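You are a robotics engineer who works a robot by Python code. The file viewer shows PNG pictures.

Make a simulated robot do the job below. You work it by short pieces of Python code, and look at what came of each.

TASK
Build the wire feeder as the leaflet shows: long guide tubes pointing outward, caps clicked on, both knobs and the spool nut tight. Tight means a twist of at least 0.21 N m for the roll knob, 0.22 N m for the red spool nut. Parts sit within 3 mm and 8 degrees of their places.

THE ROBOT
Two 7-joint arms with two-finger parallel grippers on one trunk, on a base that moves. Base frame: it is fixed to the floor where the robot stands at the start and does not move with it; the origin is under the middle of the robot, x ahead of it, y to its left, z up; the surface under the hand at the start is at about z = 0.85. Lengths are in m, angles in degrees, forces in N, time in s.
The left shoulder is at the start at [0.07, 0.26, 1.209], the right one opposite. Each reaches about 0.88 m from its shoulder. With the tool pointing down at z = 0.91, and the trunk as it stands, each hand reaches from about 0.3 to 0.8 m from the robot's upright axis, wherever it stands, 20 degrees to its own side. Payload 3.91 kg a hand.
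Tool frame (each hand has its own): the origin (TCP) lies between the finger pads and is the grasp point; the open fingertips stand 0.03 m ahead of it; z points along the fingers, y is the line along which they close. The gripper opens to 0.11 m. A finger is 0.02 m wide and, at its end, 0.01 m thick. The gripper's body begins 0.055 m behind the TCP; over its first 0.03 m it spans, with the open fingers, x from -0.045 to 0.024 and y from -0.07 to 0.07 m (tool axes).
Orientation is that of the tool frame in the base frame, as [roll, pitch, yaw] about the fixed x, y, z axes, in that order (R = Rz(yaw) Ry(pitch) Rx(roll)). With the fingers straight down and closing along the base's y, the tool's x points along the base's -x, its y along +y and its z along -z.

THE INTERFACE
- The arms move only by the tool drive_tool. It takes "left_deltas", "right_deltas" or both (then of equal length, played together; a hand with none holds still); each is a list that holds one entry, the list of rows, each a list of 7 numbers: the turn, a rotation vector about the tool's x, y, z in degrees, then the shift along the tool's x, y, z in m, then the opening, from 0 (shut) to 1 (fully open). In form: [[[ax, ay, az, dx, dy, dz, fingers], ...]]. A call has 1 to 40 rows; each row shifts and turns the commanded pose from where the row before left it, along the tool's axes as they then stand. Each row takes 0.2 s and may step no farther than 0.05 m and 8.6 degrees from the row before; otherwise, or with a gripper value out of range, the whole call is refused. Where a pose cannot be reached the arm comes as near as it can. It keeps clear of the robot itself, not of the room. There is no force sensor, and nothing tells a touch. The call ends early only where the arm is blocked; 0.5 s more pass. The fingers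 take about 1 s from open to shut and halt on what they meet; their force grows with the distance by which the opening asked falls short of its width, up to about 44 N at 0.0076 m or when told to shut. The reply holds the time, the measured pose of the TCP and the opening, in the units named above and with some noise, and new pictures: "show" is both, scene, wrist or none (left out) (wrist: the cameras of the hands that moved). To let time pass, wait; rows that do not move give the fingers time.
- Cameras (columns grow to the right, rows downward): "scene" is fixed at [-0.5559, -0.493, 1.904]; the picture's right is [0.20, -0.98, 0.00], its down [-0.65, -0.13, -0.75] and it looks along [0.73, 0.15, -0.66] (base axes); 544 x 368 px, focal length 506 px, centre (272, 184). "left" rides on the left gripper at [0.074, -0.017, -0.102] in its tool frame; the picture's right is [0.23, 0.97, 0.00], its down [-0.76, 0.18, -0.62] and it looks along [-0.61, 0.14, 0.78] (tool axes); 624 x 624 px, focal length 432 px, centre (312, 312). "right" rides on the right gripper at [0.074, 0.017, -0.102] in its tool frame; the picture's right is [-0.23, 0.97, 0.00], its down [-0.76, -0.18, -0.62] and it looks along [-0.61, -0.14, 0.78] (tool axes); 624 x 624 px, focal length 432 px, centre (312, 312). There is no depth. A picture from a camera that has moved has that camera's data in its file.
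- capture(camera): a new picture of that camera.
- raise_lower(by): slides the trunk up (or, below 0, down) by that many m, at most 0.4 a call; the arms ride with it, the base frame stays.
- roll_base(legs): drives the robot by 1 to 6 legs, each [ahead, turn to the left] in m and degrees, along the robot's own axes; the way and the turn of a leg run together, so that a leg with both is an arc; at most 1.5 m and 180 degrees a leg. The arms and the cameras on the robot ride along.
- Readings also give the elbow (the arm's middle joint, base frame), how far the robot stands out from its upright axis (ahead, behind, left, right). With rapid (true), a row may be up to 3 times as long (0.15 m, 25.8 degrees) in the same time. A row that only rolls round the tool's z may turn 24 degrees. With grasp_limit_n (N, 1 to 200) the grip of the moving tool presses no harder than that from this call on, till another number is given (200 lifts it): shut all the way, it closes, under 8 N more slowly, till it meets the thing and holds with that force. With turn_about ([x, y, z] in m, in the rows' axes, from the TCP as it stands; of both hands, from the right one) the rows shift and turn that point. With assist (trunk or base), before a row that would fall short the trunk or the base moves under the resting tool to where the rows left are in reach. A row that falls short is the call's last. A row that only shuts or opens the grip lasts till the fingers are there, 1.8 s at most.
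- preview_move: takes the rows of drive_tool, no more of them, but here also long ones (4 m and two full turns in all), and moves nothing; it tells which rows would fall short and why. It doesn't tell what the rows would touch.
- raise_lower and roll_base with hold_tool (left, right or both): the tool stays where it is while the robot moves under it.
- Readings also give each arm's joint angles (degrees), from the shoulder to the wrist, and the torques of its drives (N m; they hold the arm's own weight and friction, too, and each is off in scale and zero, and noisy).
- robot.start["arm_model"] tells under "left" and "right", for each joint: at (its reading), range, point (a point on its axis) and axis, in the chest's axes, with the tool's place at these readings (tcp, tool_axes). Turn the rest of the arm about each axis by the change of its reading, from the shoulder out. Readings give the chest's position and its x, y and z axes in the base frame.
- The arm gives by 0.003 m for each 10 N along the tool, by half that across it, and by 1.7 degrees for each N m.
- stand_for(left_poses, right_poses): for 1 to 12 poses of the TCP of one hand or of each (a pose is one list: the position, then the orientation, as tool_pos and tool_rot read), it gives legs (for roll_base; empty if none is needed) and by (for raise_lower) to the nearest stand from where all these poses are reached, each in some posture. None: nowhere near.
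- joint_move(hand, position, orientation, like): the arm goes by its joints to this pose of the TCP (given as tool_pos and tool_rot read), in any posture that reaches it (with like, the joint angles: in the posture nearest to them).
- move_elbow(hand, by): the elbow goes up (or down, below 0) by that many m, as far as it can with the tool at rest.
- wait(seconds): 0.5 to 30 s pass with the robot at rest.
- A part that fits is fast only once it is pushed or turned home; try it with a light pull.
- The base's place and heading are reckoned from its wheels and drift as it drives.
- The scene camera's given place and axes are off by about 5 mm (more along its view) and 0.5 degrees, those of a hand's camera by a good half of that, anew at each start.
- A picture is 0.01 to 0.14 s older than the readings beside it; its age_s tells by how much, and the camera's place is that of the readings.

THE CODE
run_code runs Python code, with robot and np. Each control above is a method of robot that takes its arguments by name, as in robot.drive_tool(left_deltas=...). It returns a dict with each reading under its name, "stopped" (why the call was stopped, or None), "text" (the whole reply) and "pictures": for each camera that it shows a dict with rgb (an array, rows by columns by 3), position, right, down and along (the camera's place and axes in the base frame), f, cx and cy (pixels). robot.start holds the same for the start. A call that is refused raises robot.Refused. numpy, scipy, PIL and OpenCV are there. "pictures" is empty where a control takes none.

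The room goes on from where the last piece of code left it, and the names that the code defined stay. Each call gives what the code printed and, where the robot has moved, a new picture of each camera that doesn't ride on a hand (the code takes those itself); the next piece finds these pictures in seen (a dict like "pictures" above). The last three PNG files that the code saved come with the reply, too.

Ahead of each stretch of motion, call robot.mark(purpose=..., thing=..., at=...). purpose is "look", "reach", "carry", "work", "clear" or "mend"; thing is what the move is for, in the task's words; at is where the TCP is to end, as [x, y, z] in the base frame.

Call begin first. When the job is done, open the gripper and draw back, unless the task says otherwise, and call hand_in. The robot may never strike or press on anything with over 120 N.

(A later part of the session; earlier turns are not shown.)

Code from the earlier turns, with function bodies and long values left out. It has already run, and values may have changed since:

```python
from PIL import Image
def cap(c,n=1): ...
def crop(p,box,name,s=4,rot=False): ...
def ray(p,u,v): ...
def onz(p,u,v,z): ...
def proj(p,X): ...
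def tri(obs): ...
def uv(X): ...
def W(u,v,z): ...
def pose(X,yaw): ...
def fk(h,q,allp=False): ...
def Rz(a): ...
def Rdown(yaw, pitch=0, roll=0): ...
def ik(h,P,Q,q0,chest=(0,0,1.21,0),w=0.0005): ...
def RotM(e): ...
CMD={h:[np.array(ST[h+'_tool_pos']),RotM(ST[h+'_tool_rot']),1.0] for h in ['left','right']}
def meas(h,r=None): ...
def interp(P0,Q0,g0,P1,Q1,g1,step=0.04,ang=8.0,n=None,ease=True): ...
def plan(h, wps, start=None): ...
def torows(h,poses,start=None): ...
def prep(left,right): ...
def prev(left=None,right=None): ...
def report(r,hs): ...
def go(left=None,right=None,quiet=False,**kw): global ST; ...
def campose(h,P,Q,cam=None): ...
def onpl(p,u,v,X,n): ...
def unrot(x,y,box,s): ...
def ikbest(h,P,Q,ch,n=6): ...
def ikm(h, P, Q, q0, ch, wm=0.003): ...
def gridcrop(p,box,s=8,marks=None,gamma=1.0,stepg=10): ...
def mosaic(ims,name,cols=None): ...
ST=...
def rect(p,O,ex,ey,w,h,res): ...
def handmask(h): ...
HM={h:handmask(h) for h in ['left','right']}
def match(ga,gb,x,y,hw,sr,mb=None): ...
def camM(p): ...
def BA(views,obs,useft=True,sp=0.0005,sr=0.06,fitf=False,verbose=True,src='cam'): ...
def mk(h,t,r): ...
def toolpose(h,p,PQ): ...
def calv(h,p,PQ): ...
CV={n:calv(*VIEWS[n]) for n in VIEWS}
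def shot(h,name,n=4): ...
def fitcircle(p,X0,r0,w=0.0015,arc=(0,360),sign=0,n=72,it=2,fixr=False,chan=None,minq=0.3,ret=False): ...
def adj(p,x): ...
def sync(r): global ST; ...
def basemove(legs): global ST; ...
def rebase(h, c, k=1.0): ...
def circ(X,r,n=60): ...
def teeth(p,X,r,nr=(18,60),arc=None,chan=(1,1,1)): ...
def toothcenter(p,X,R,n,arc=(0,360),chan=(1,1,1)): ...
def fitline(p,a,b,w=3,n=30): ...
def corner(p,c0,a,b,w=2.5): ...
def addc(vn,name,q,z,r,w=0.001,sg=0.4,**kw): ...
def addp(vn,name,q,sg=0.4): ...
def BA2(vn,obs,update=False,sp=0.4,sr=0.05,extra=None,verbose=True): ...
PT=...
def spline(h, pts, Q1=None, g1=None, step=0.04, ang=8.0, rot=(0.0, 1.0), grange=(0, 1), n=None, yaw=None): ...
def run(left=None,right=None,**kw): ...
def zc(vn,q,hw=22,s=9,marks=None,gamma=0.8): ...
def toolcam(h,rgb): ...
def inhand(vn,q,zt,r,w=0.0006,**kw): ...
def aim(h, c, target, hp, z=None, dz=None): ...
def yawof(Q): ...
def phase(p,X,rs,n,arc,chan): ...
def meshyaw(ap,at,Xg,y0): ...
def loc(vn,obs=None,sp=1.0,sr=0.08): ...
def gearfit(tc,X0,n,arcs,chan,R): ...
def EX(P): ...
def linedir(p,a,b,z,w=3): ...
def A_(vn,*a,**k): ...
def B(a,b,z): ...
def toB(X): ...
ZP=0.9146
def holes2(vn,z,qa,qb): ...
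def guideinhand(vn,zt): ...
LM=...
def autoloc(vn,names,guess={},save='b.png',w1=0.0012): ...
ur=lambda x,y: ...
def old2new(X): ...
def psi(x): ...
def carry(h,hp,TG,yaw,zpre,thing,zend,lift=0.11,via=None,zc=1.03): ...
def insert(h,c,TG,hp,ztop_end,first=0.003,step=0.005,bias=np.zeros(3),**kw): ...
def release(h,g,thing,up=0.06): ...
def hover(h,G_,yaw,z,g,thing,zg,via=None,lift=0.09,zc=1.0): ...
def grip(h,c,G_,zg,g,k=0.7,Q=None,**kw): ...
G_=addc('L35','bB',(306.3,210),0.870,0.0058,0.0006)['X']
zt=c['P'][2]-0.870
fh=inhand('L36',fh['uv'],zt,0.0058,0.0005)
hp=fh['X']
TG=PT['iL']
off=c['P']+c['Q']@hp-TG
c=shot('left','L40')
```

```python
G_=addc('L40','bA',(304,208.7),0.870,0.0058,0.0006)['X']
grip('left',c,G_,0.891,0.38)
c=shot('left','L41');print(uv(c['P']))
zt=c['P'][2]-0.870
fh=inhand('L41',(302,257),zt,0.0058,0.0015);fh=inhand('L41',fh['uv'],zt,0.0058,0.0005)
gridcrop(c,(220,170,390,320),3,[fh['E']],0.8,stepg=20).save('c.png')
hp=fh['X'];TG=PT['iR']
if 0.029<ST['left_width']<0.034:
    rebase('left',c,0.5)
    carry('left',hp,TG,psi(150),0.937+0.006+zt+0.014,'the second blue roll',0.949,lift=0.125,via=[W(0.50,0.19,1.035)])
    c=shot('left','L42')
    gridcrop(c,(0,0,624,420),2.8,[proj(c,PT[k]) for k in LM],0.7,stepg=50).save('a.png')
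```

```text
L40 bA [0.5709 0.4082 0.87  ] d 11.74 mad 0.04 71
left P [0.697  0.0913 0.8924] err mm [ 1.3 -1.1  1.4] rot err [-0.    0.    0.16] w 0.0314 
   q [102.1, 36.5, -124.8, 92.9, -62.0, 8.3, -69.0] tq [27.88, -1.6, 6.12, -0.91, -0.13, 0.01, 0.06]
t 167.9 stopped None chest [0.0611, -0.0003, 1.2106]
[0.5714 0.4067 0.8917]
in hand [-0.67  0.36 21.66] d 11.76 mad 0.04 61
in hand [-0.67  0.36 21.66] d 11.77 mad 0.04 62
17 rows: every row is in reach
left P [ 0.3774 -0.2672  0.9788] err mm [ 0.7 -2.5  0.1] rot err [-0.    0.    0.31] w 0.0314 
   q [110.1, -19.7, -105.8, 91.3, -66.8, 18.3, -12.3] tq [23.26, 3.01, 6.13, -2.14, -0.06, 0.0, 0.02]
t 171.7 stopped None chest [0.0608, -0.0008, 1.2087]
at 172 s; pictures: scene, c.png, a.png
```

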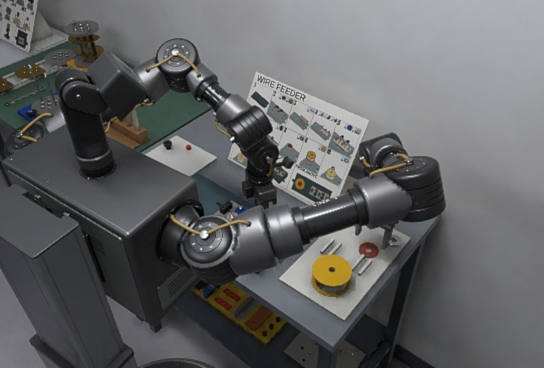

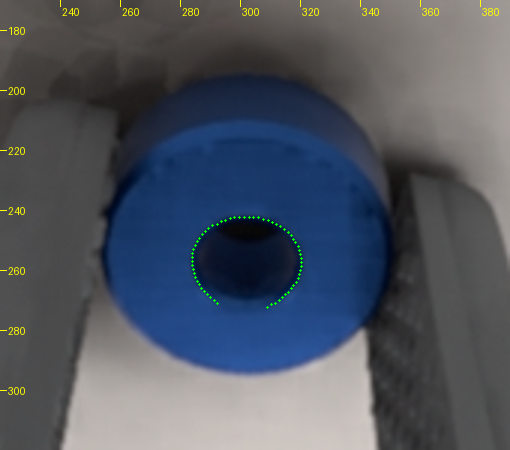

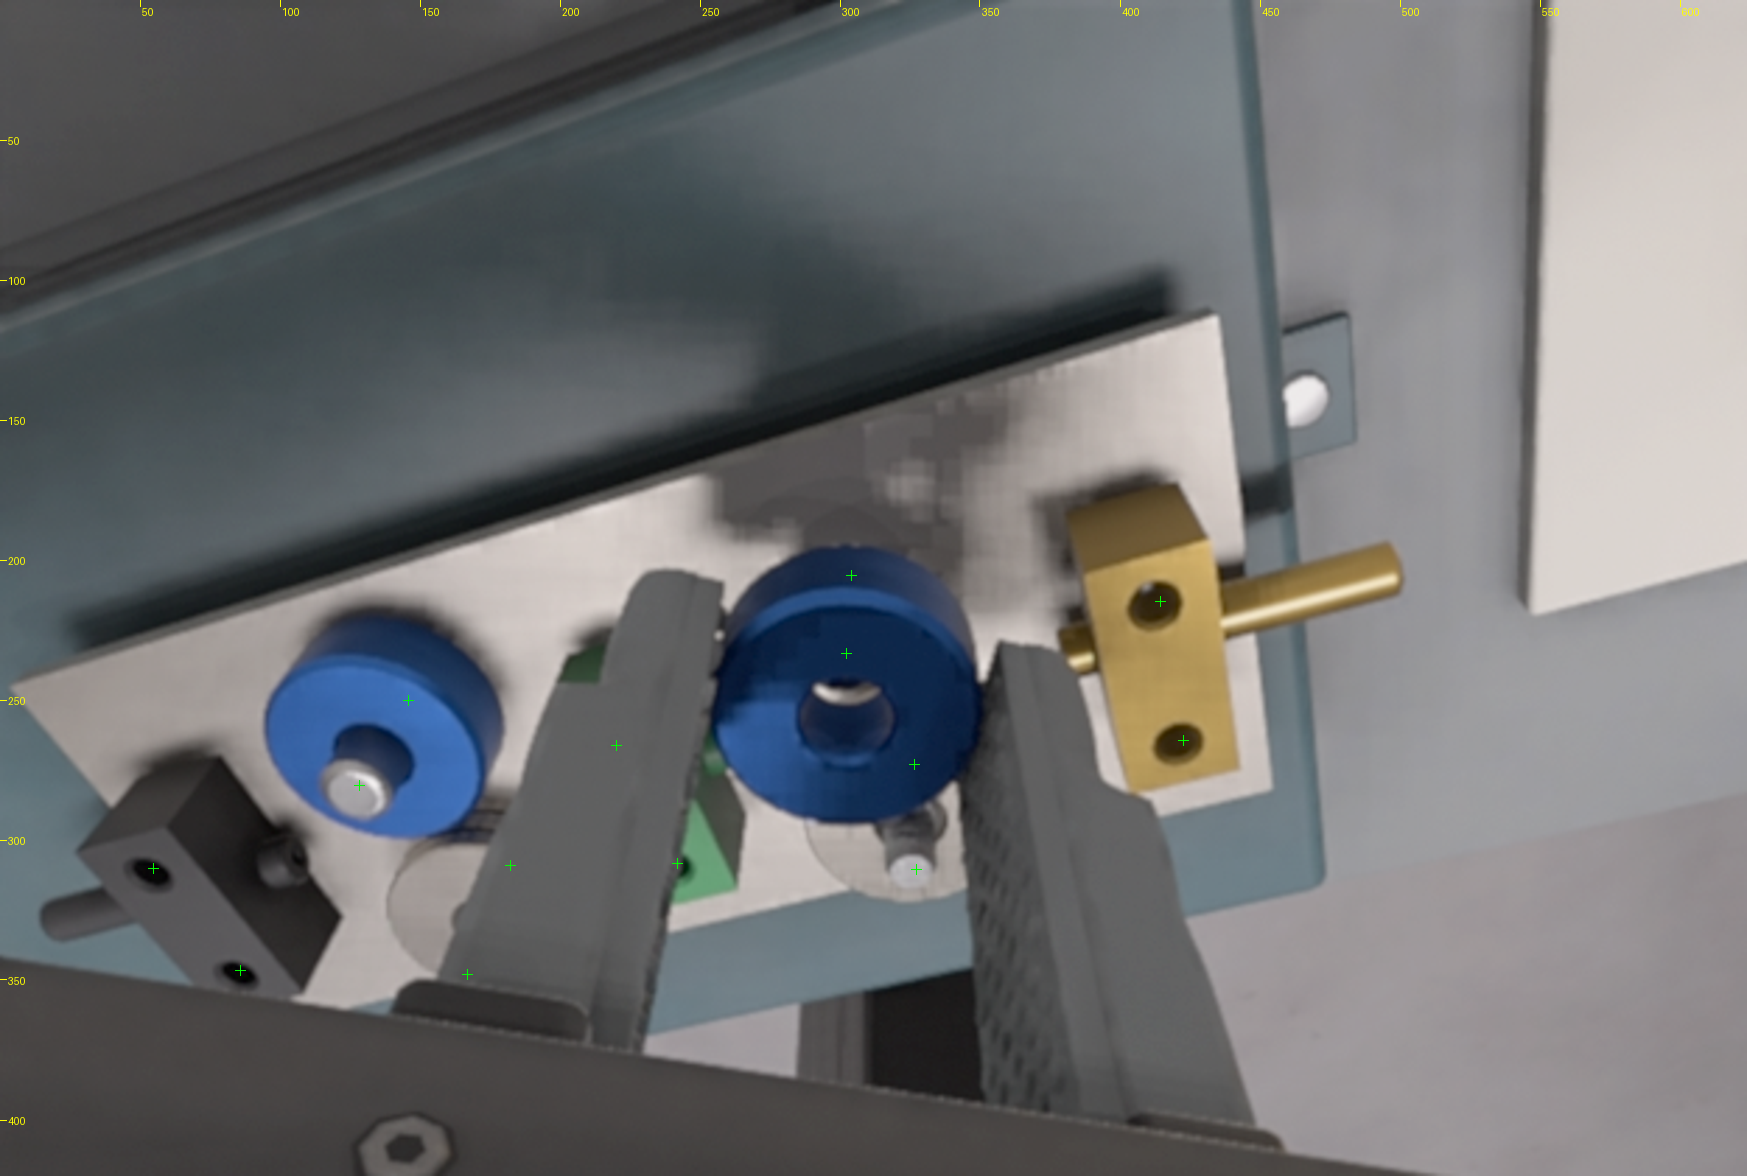

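```python
c=autoloc('L42',['gRf','gRn','dR','iL','gLf'],guess=dict(dR=(325,311.3),iL=(126,282.7)))
off=c['P']+c['Q']@hp-TG
if np.linalg.norm(off[:2])<0.0035:
    insert('left',c,TG,hp,ZP+0.014)
    shot('left','L43');c=autoloc('L43',['gRf','gRn','iL'],save=None)
    print('roll top',toB(c['P']+c['Q']@hp))
    gridcrop(c,(160,150,490,390),4,None,0.7,stepg=20).save('a.png')
```

```text
gRf [ 10.52 -75.61] 0.1 72
  gRn [-11.66 -75.73] 0.13 72
  dR [-17.17 -35.11] 0.05 69
  iL [16.03 37.57] 0.08 28
  gLf [10.   77.42] 0.12 67
loc L42 [-0.24 -0.83 -0.57 -0.03  0.03 -0.06] res [[-0.1, -0.2], [-0.4, -0.3], [0.1, 0.6], [0.4, -0.5], [-0.3, -0.7]]
offset mm (u,v,z of held point from target) [ 2.09 -1.68 19.87]
left P [ 0.3748 -0.264   0.9519] err mm [-0.8 -1.7  1.5] rot err [ 0.   -0.    0.21] w 0.0314 
   q [107.0, -20.0, -108.0, 91.8, -65.6, 15.1, -12.0] tq [22.86, 3.31, 6.23, -1.35, -0.07, -0.03, 0.1]
t 174.0 stopped None chest [0.0603, -0.0011, 1.2087]
  gRf [  9.65 -76.33] 0.03 72
  gRn [-12.53 -76.39] 0.07 72
  iL [14.82 37.31] 0.1 33
loc L43 [ 0.69 -0.58 -1.02 -0.04  0.03 -0.07] res [[0.1, 0.3], [-0.0, 0.3], [-0.1, -0.8]]
roll top [ 16.32 -35.74 929.6 ]
at 174 s; pictures: scene, b.png, a.png
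```

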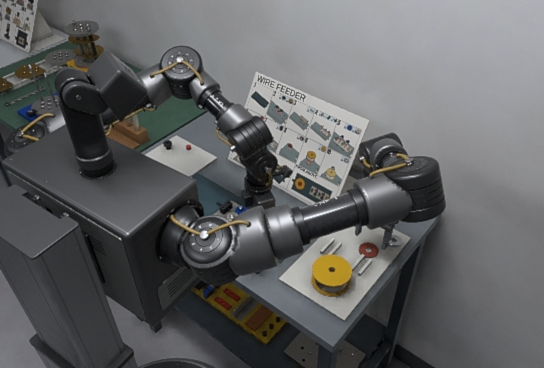

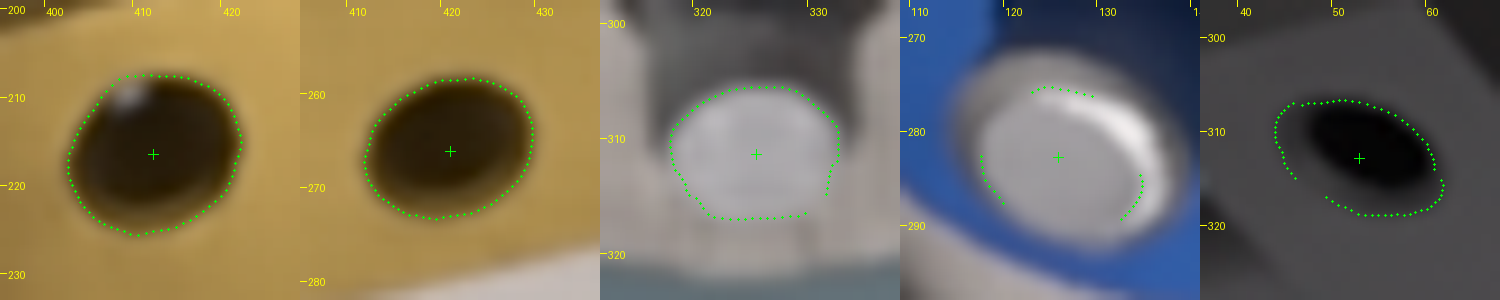

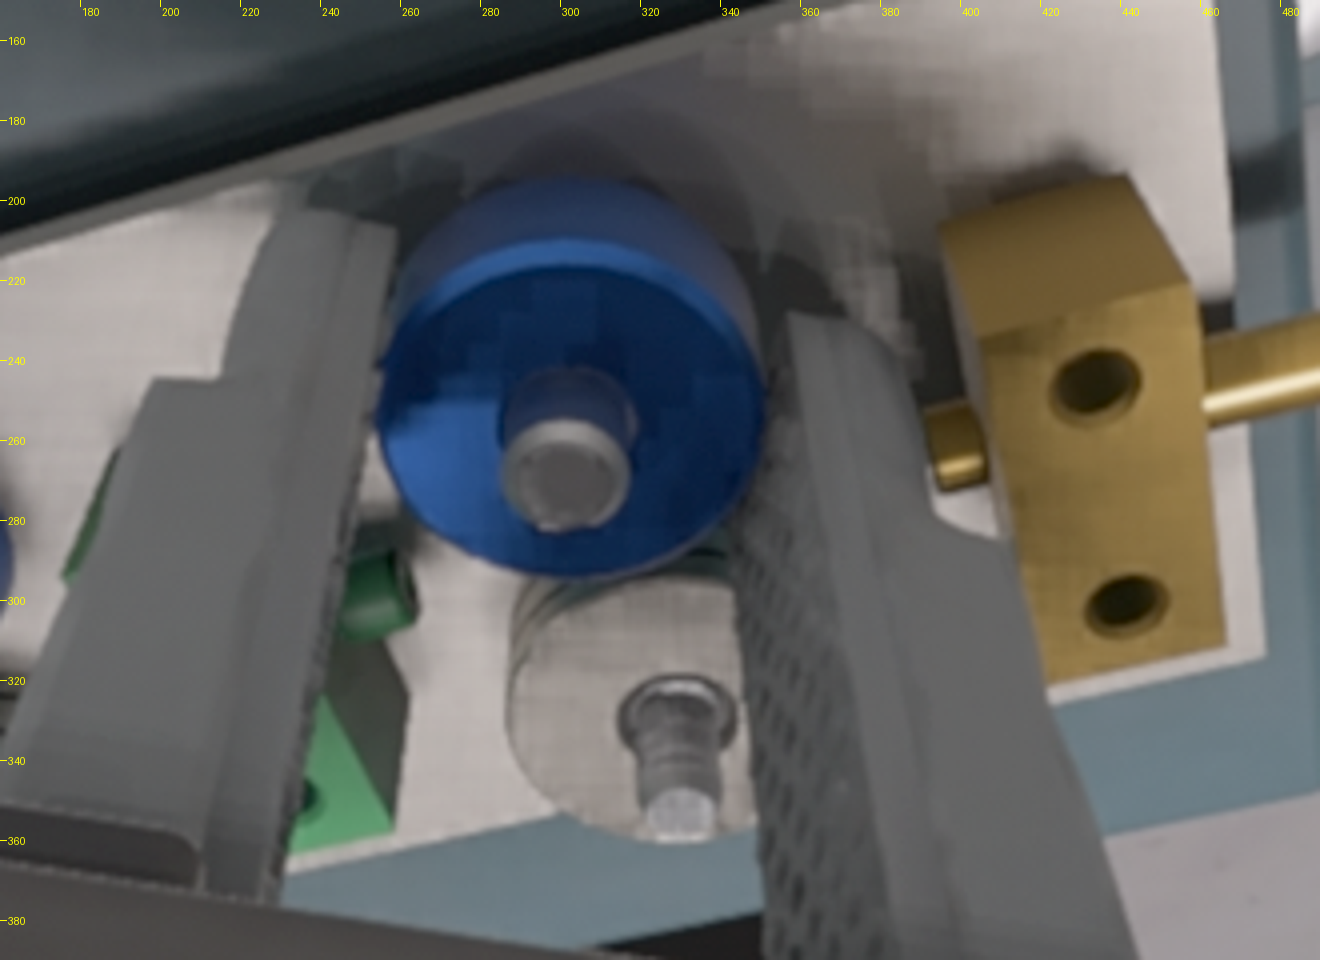

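```python
print(ST['text'])
print(LM)
for k in PT: print(k,toB(PT[k]),uv(PT[k]))
print(CMD)
```

```text
clock: 174.0
left_tool_pos: [0.3748, -0.264, 0.9519]
left_tool_rot: [-180.0, 0.0, -57.2]
left_width: 0.0314
left_joint angles: [107.0, -20.0, -108.0, 91.8, -65.6, 15.1, -12.0]
left_joint torques: [22.86, 3.31, 6.23, -1.35, -0.07, -0.03, 0.1]
left_elbow: [0.4731, -0.0619, 1.3036]
right_tool_pos: [0.3962, -0.5583, 0.9315]
right_tool_rot: [179.9, -0.1, -27.0]
right_width: 0.0694
right_joint angles: [109.0, 45.6, -125.9, 98.5, -66.3, 9.8, -35.0]
right_joint torques: [19.14, -2.86, 5.06, -1.9, -0.05, 0.42, 0.2]
right_elbow: [0.1802, -0.6046, 1.2852]
left joints allow a turn about the tool's z of: [70.0, -190.0]
trunk travel left (down, up): [-0.72, 0.22]
robot x, y, heading: [0.0584, -0.001, -22.9]
stands out: [0.623, 0.284, 0.333, 0.597]
chest position: [0.0603, -0.0011, 1.2087]
chest axes: [[0.9228, -0.3853, -0.0002], [0.3853, 0.9228, 0.0003], [0.0001, -0.0003, 1.0]]
{'dL': (0.003, 0, 0.3), 'dR': (0.003, 0, 0.3), 'iL': (0.0036, 0, 0.5), 'iR': (0.0036, 0, 0.5), 'hRn': (0.0062, 1, 0.3), 'hRf': (0.0062, 1, 0.3), 'hLn': (0.0062, 1, 0.3), 'hLf': (0.0062, 1, 0.3), 'gCn': (0.0036, 2, 0.6), 'gCf': (0.0036, 2, 0.6), 'gLn': (0.0036, 2, 0.6), 'gLf': (0.0036, 2, 0.6), 'gRn': (0.0036, 2, 0.6), 'gRf': (0.0036, 2, 0.6)}
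bA [137.63 427.22 870.  ] [0.571  0.4079 0.87  ]
gA [100.52 355.5  866.53] [0.5348 0.3357 0.8665]
mFR [205.16 317.95 855.72] [0.6399 0.2995 0.8557]
mNR [-93.3  317.95 855.64] [0.3415 0.2956 0.8556]
pin [178.19 357.18 866.55] [0.6125 0.3383 0.8665]
rA [-36.92 366.02 869.86] [0.3973 0.3444 0.8699]
dL [-16.9  36.  941.7] [0.4215 0.0147 0.9417]
iL [ 16.75  36.   937.  ] [0.4552 0.0151 0.937 ]
ps [-16.89   0.16 909.13] [ 0.422  -0.0212  0.9091]
iR [ 16.75 -36.   937.  ] [ 0.4561 -0.0569  0.937 ]
pFR [ 28.86 -81.78 909.65] [ 0.4688 -0.1025  0.9096]
dR [-16.9 -36.  941.7] [ 0.4225 -0.0573  0.9417]
gB [ 20.04 458.71 866.45] [0.453  0.4378 0.8665]
pFL [ 28.67  81.57 909.62] [0.4665 0.0608 0.9096]
pNL [-29.29  81.79 909.67] [0.4086 0.0603 0.9097]
bB [ 87.73 460.33 870.05] [0.5207 0.4403 0.87  ]
hRn [-17.  -36.4 914.6] [ 0.4224 -0.0577  0.9146]
hRf [ 17.  -36.4 914.6] [ 0.4564 -0.0573  0.9146]
hLn [-17.   35.6 914.6] [0.4214 0.0143 0.9146]
hLf [ 17.   35.6 914.6] [0.4554 0.0147 0.9146]
grN [  26.91 -177.57  875.83] [ 0.4681 -0.1983  0.8758]
grF [  48.59 -179.98  875.89] [ 0.4898 -0.2004  0.8759]
gCn [-11.   -0.4 934.6] [ 0.4279 -0.0216  0.9346]
gCf [ 11.   -0.4 934.6] [ 0.4499 -0.0214  0.9346]
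gLn [-11.   75.8 934.6] [0.4269 0.0546 0.9346]
gLf [ 11.   75.8 934.6] [0.4489 0.0548 0.9346]
gRn [-11.  -76.4 934.6] [ 0.4289 -0.0976  0.9346]
gRf [ 11.  -76.4 934.6] [ 0.4509 -0.0974  0.9346]
rB [-53.71 476.62 870.  ] [0.379  0.4548 0.87  ]
{'left': [array([ 0.3756, -0.2623,  0.9504]), array([[ 0.5386, -0.8425,  0.    ],
       [-0.8425, -0.5386,  0.    ],
       [ 0.    ,  0.    , -1.    ]]), np.float64(0.0)], 'right': [array([ 0.3965, -0.5568,  0.93  ]), array([[ 0.8888, -0.4583, -0.    ],
       [-0.4583, -0.8888,  0.    ],
       [ 0.    , -0.    , -1.    ]]), np.float64(0.64)]}
at 174 s; pictures: none, as the robot has not moved
```

```python
s=cap('scene',6);Image.fromarray(s['rgb']).resize((1632,1104),Image.BICUBIC).save('a.png')
l=cap('left',3);r=cap('right',3)
mosaic([Image.fromarray(l['rgb']).resize((936,936),Image.BICUBIC),Image.fromarray(r['rgb']).resize((936,936),Image.BICUBIC)],'b.png')
print(list(CV.keys()))
```

```text
['R0', 'R1', 'R2', 'L0', 'L1', 'R3', 'R4', 'R5', 'R6', 'R7', 'L2', 'L3', 'L4', 'L5', 'L6', 'L7', 'L8', 'L9', 'L10', 'L11', 'L12', 'L13', 'L14', 'L15', 'L16', 'L17', 'L18', 'L19', 'L20', 'L21', 'L22', 'L23', 'L24', 'R8', 'R9', 'R10', 'R11', 'R12', 'R13', 'R14', 'R15', 'R16', 'R17', 'R18', 'R19', 'R20', 'R21', 'R22', 'R23', 'R24', 'R25', 'R26', 'R27', 'R28', 'R29', 'R30', 'R31', 'R32', 'L25', 'R33', 'L26', 'L27', 'L28', 'L29', 'L30', 'L31', 'L32', 'L33', 'L34', 'L35', 'L36', 'L37', 'L38', 'L39', 'L40', 'L41', 'L42', 'L43']
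at 174 s; pictures: a.png, b.png
```

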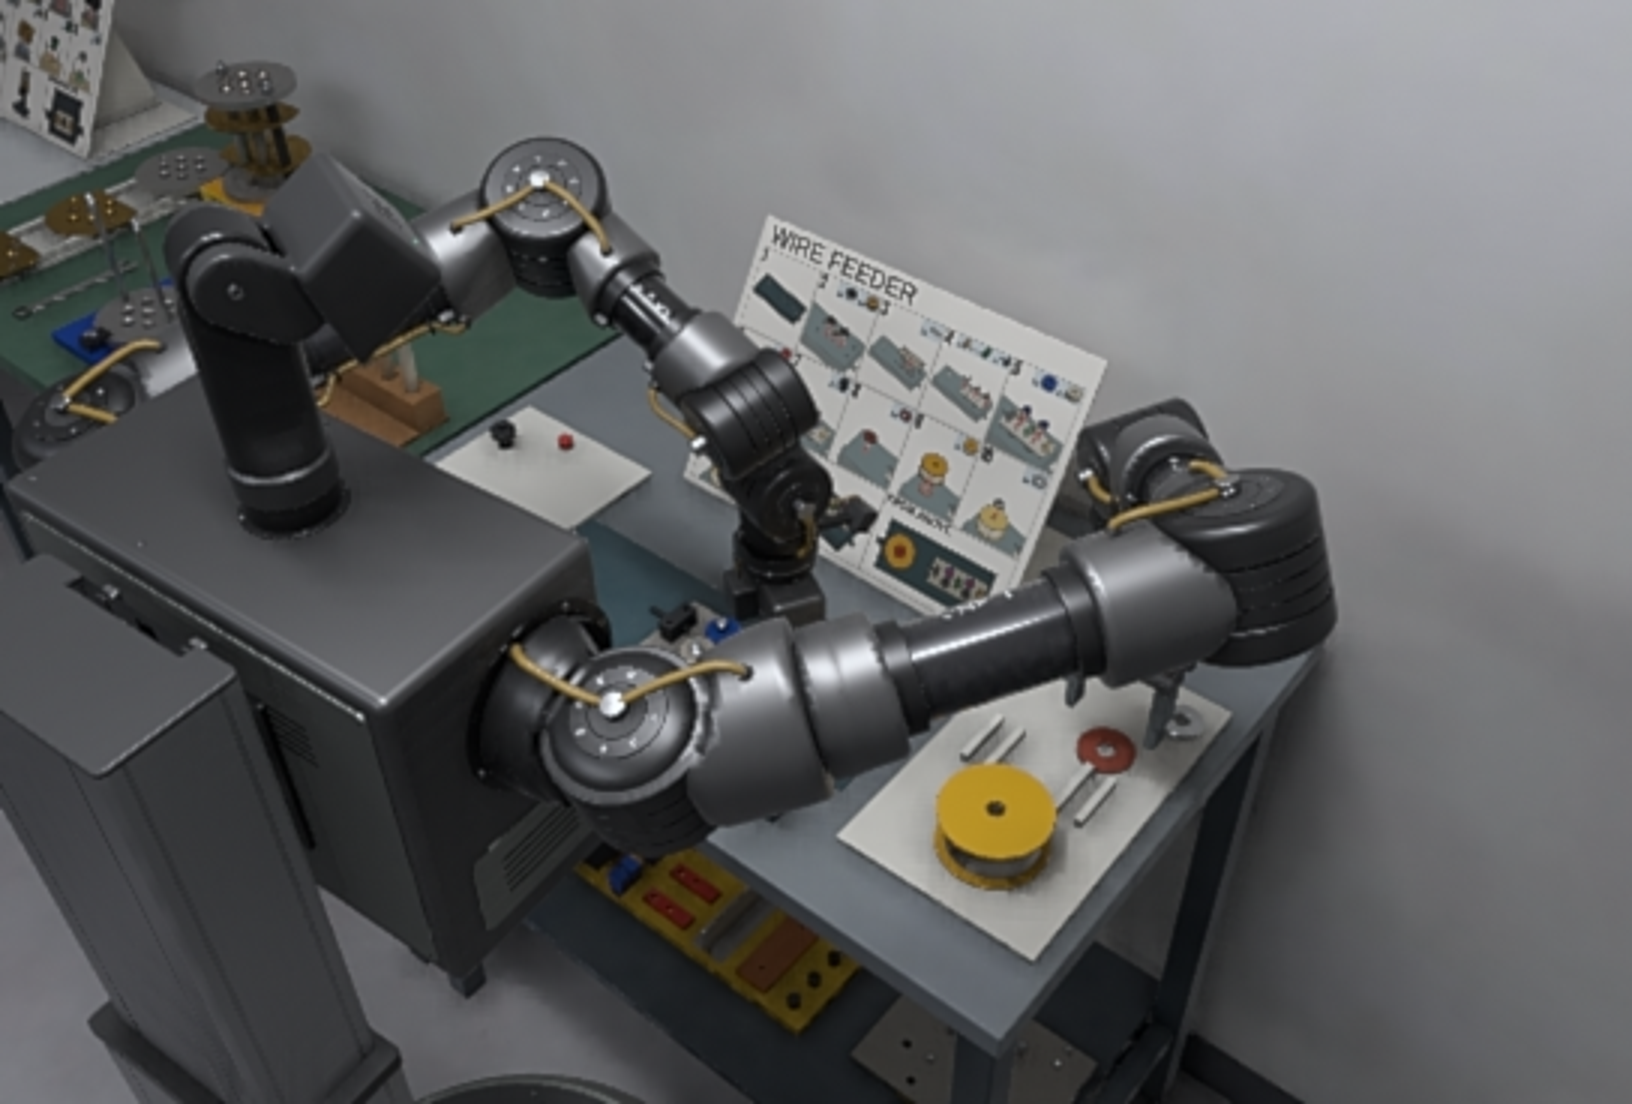

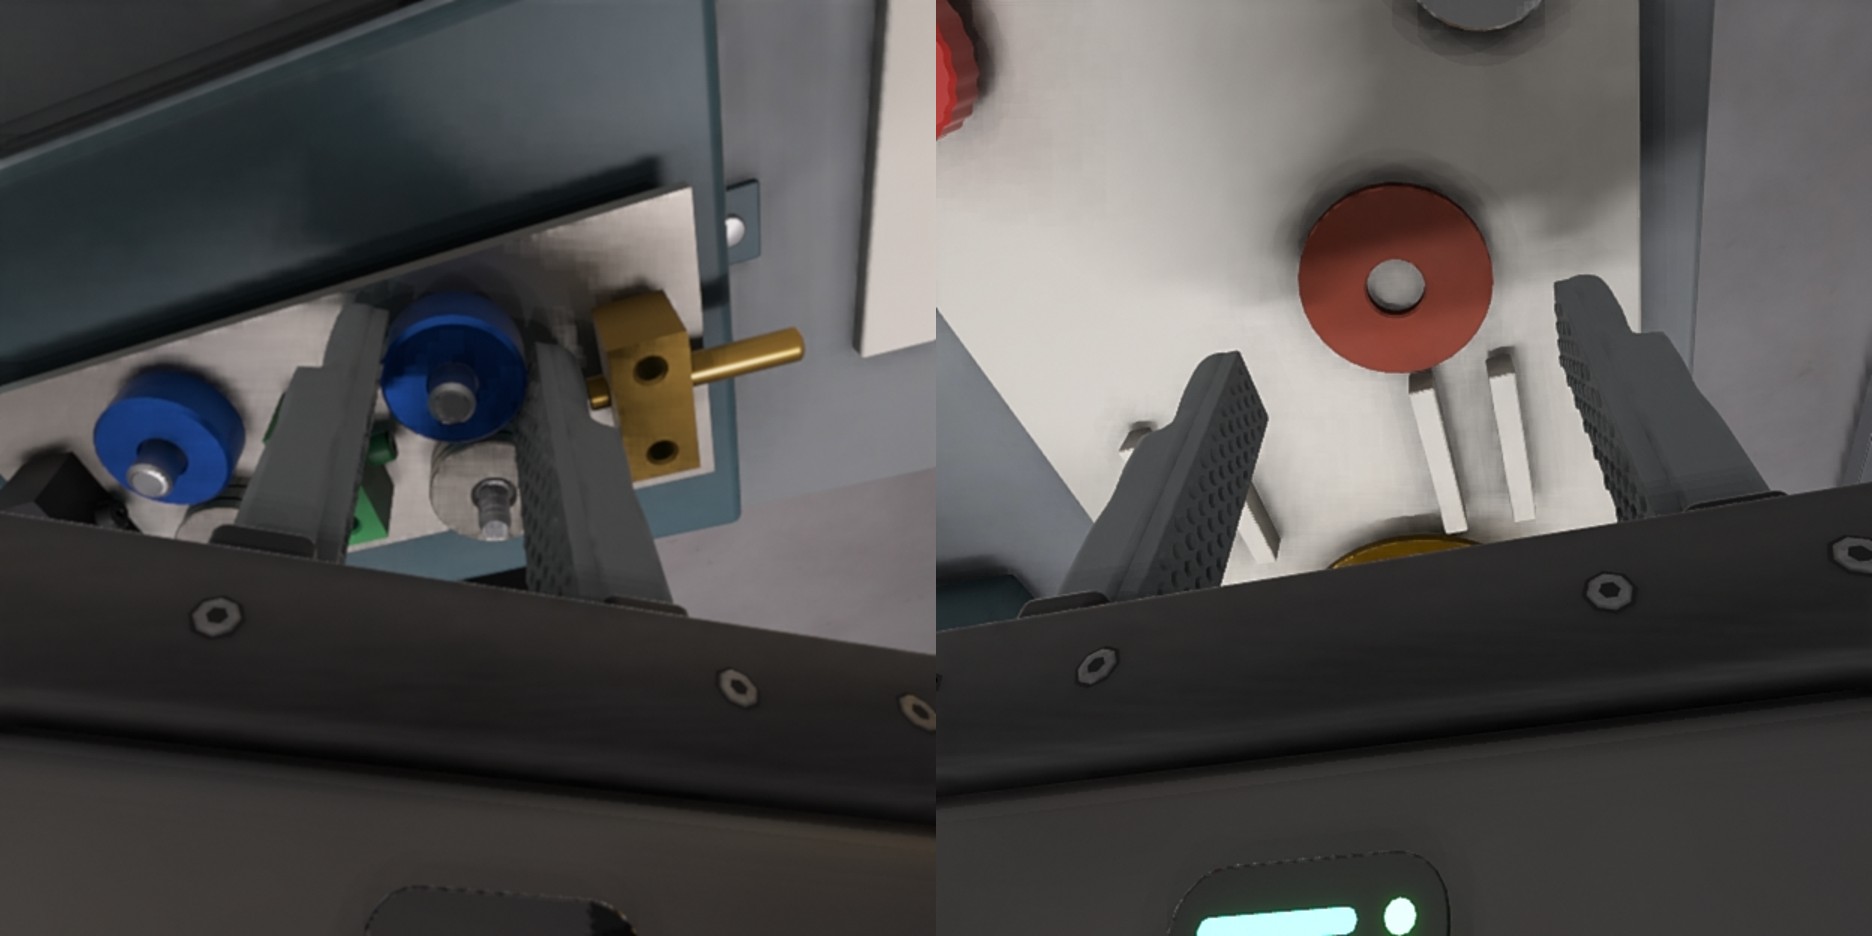

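```python
mosaic([Image.fromarray(CV[k]['rgb']) for k in ['R0','R1','R2','L0','L1','L2']],'a.png',3)
mosaic([Image.fromarray(CV[k]['rgb']) for k in ['L34','L35','L36','L37','L38','L39']],'b.png',3)
```

```text
at 174 s; pictures: a.png, b.png
```

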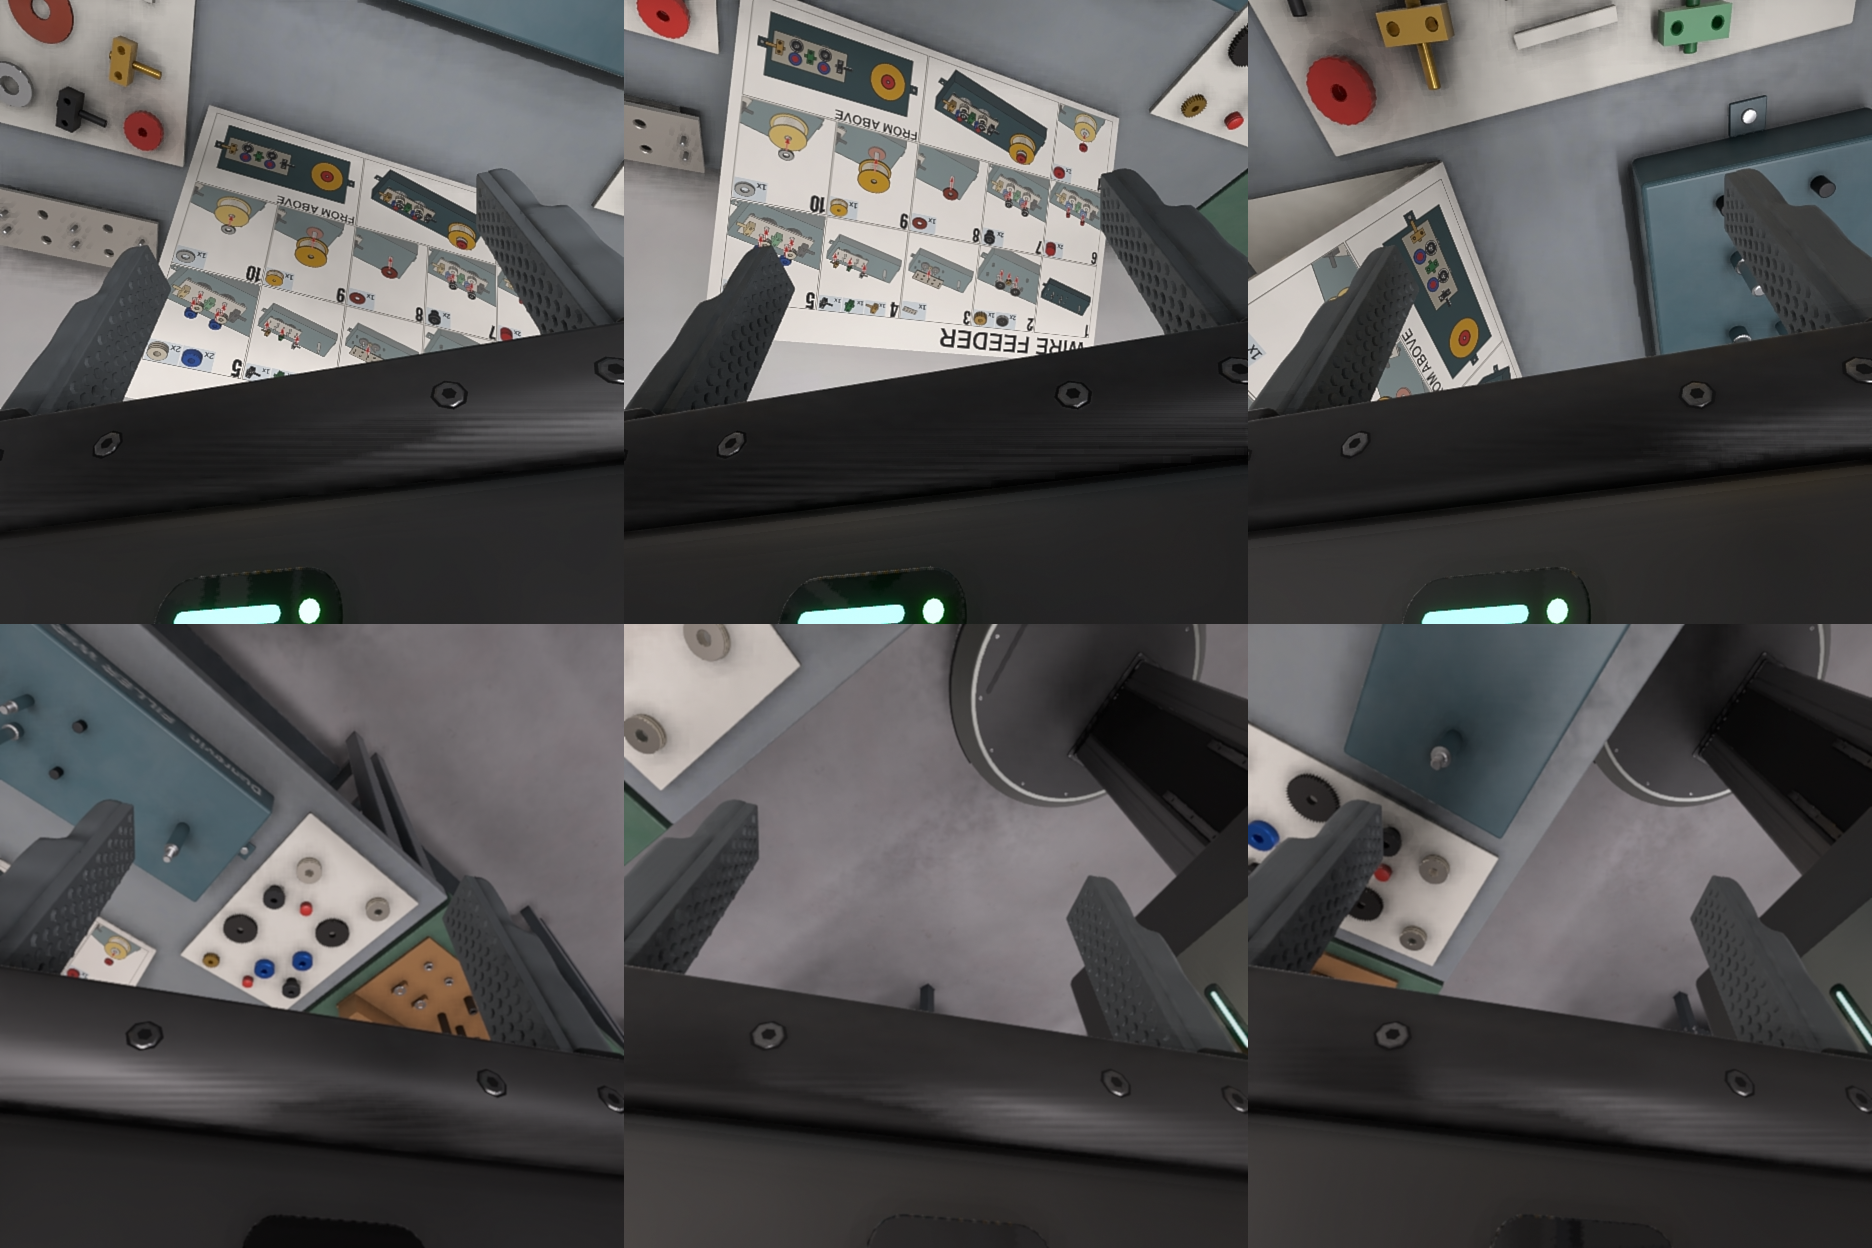

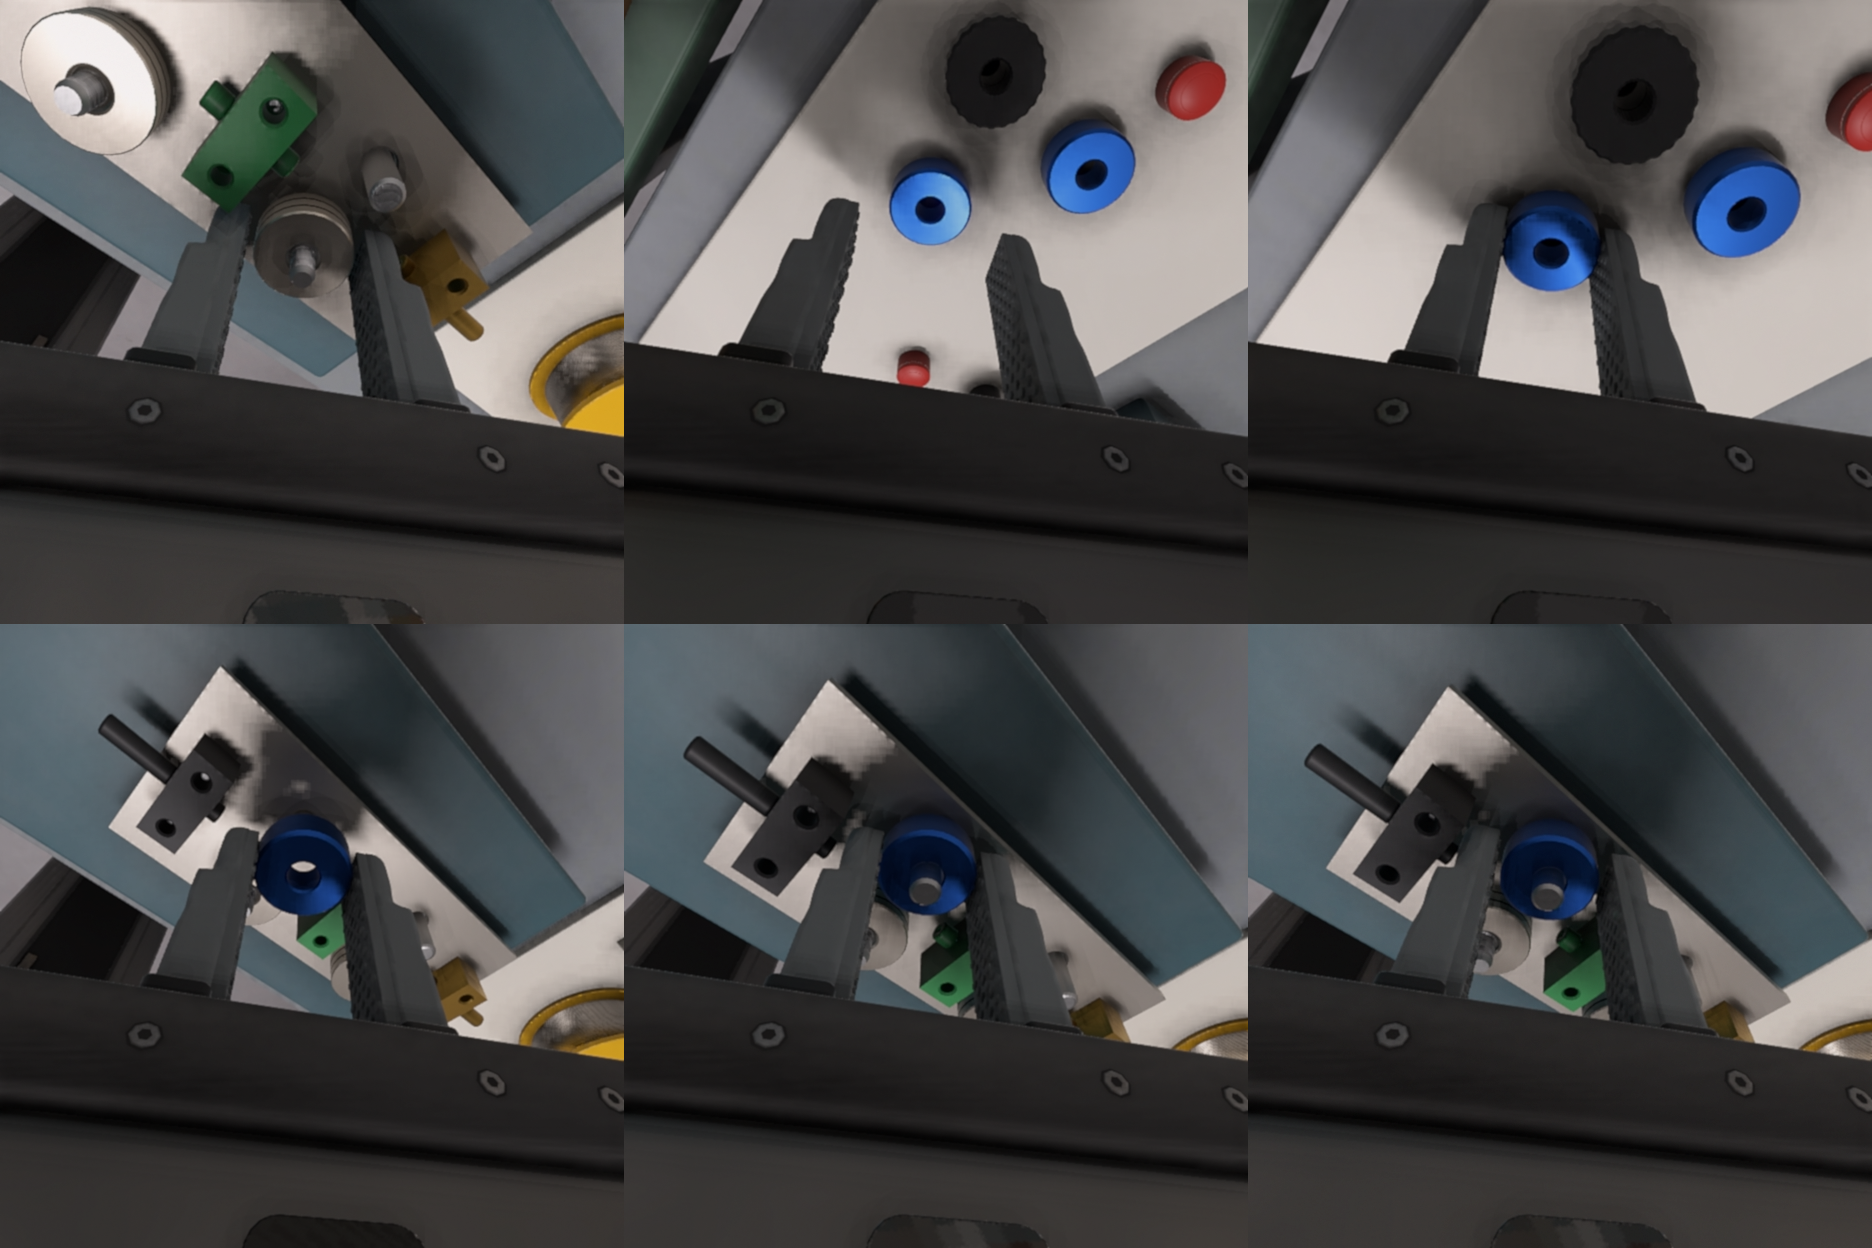

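```python
capA=W(0.4454,0.3815,0.8675);capB=W(0.6111,0.4059,0.867);knobA=W(0.4531,0.3331,0.8813);knobB=W(0.5683,0.4598,0.8818)
ims=[]
for k,c in CV.items():
    if k[0]!='L':continue
    for nm,X in [('cA',capA),('cB',capB)]:
        q=proj(c,X-[0,0,0.005]);d=np.linalg.norm(c['position']-X)
        if 10<q[0]<614 and 10<q[1]<400 and (X-c['position'])@c['along']>0 and d<0.26 and HM['left'][int(q[1]),int(q[0])]>0:
            hw=int(432*0.017/((X-c['position'])@c['along']));print(k,nm,q.round(),round(d,3),round(np.degrees(np.arcsin((c['position'][2]-X[2])/d))))
            ims.append(zc(k,q,hw,300/(2*hw)))
mosaic(ims[:24],'a.png',6)
Image.fromarray(CV['R1']['rgb']).crop((90,0,510,340)).rotate(180).resize((1890,1530),Image.BICUBIC).save('b.png')
```

```text
L4 cB [273. 334.] 0.205 47
L19 cA [342. 319.] 0.198 49
L20 cA [353. 359.] 0.175 44
L24 cA [237.  36.] 0.161 80
L25 cA [239.  34.] 0.161 80
L26 cA [186.  51.] 0.126 74
L30 cA [546. 204.] 0.198 53
L31 cA [588. 255.] 0.173 45
L35 cA [289. 369.] 0.23 43
L35 cB [565.  87.] 0.182 59
L40 cA [414. 393.] 0.248 39
L40 cB [276.  91.] 0.159 77
L41 cB [264. 125.] 0.129 73
at 174 s; pictures: a.png, b.png
```

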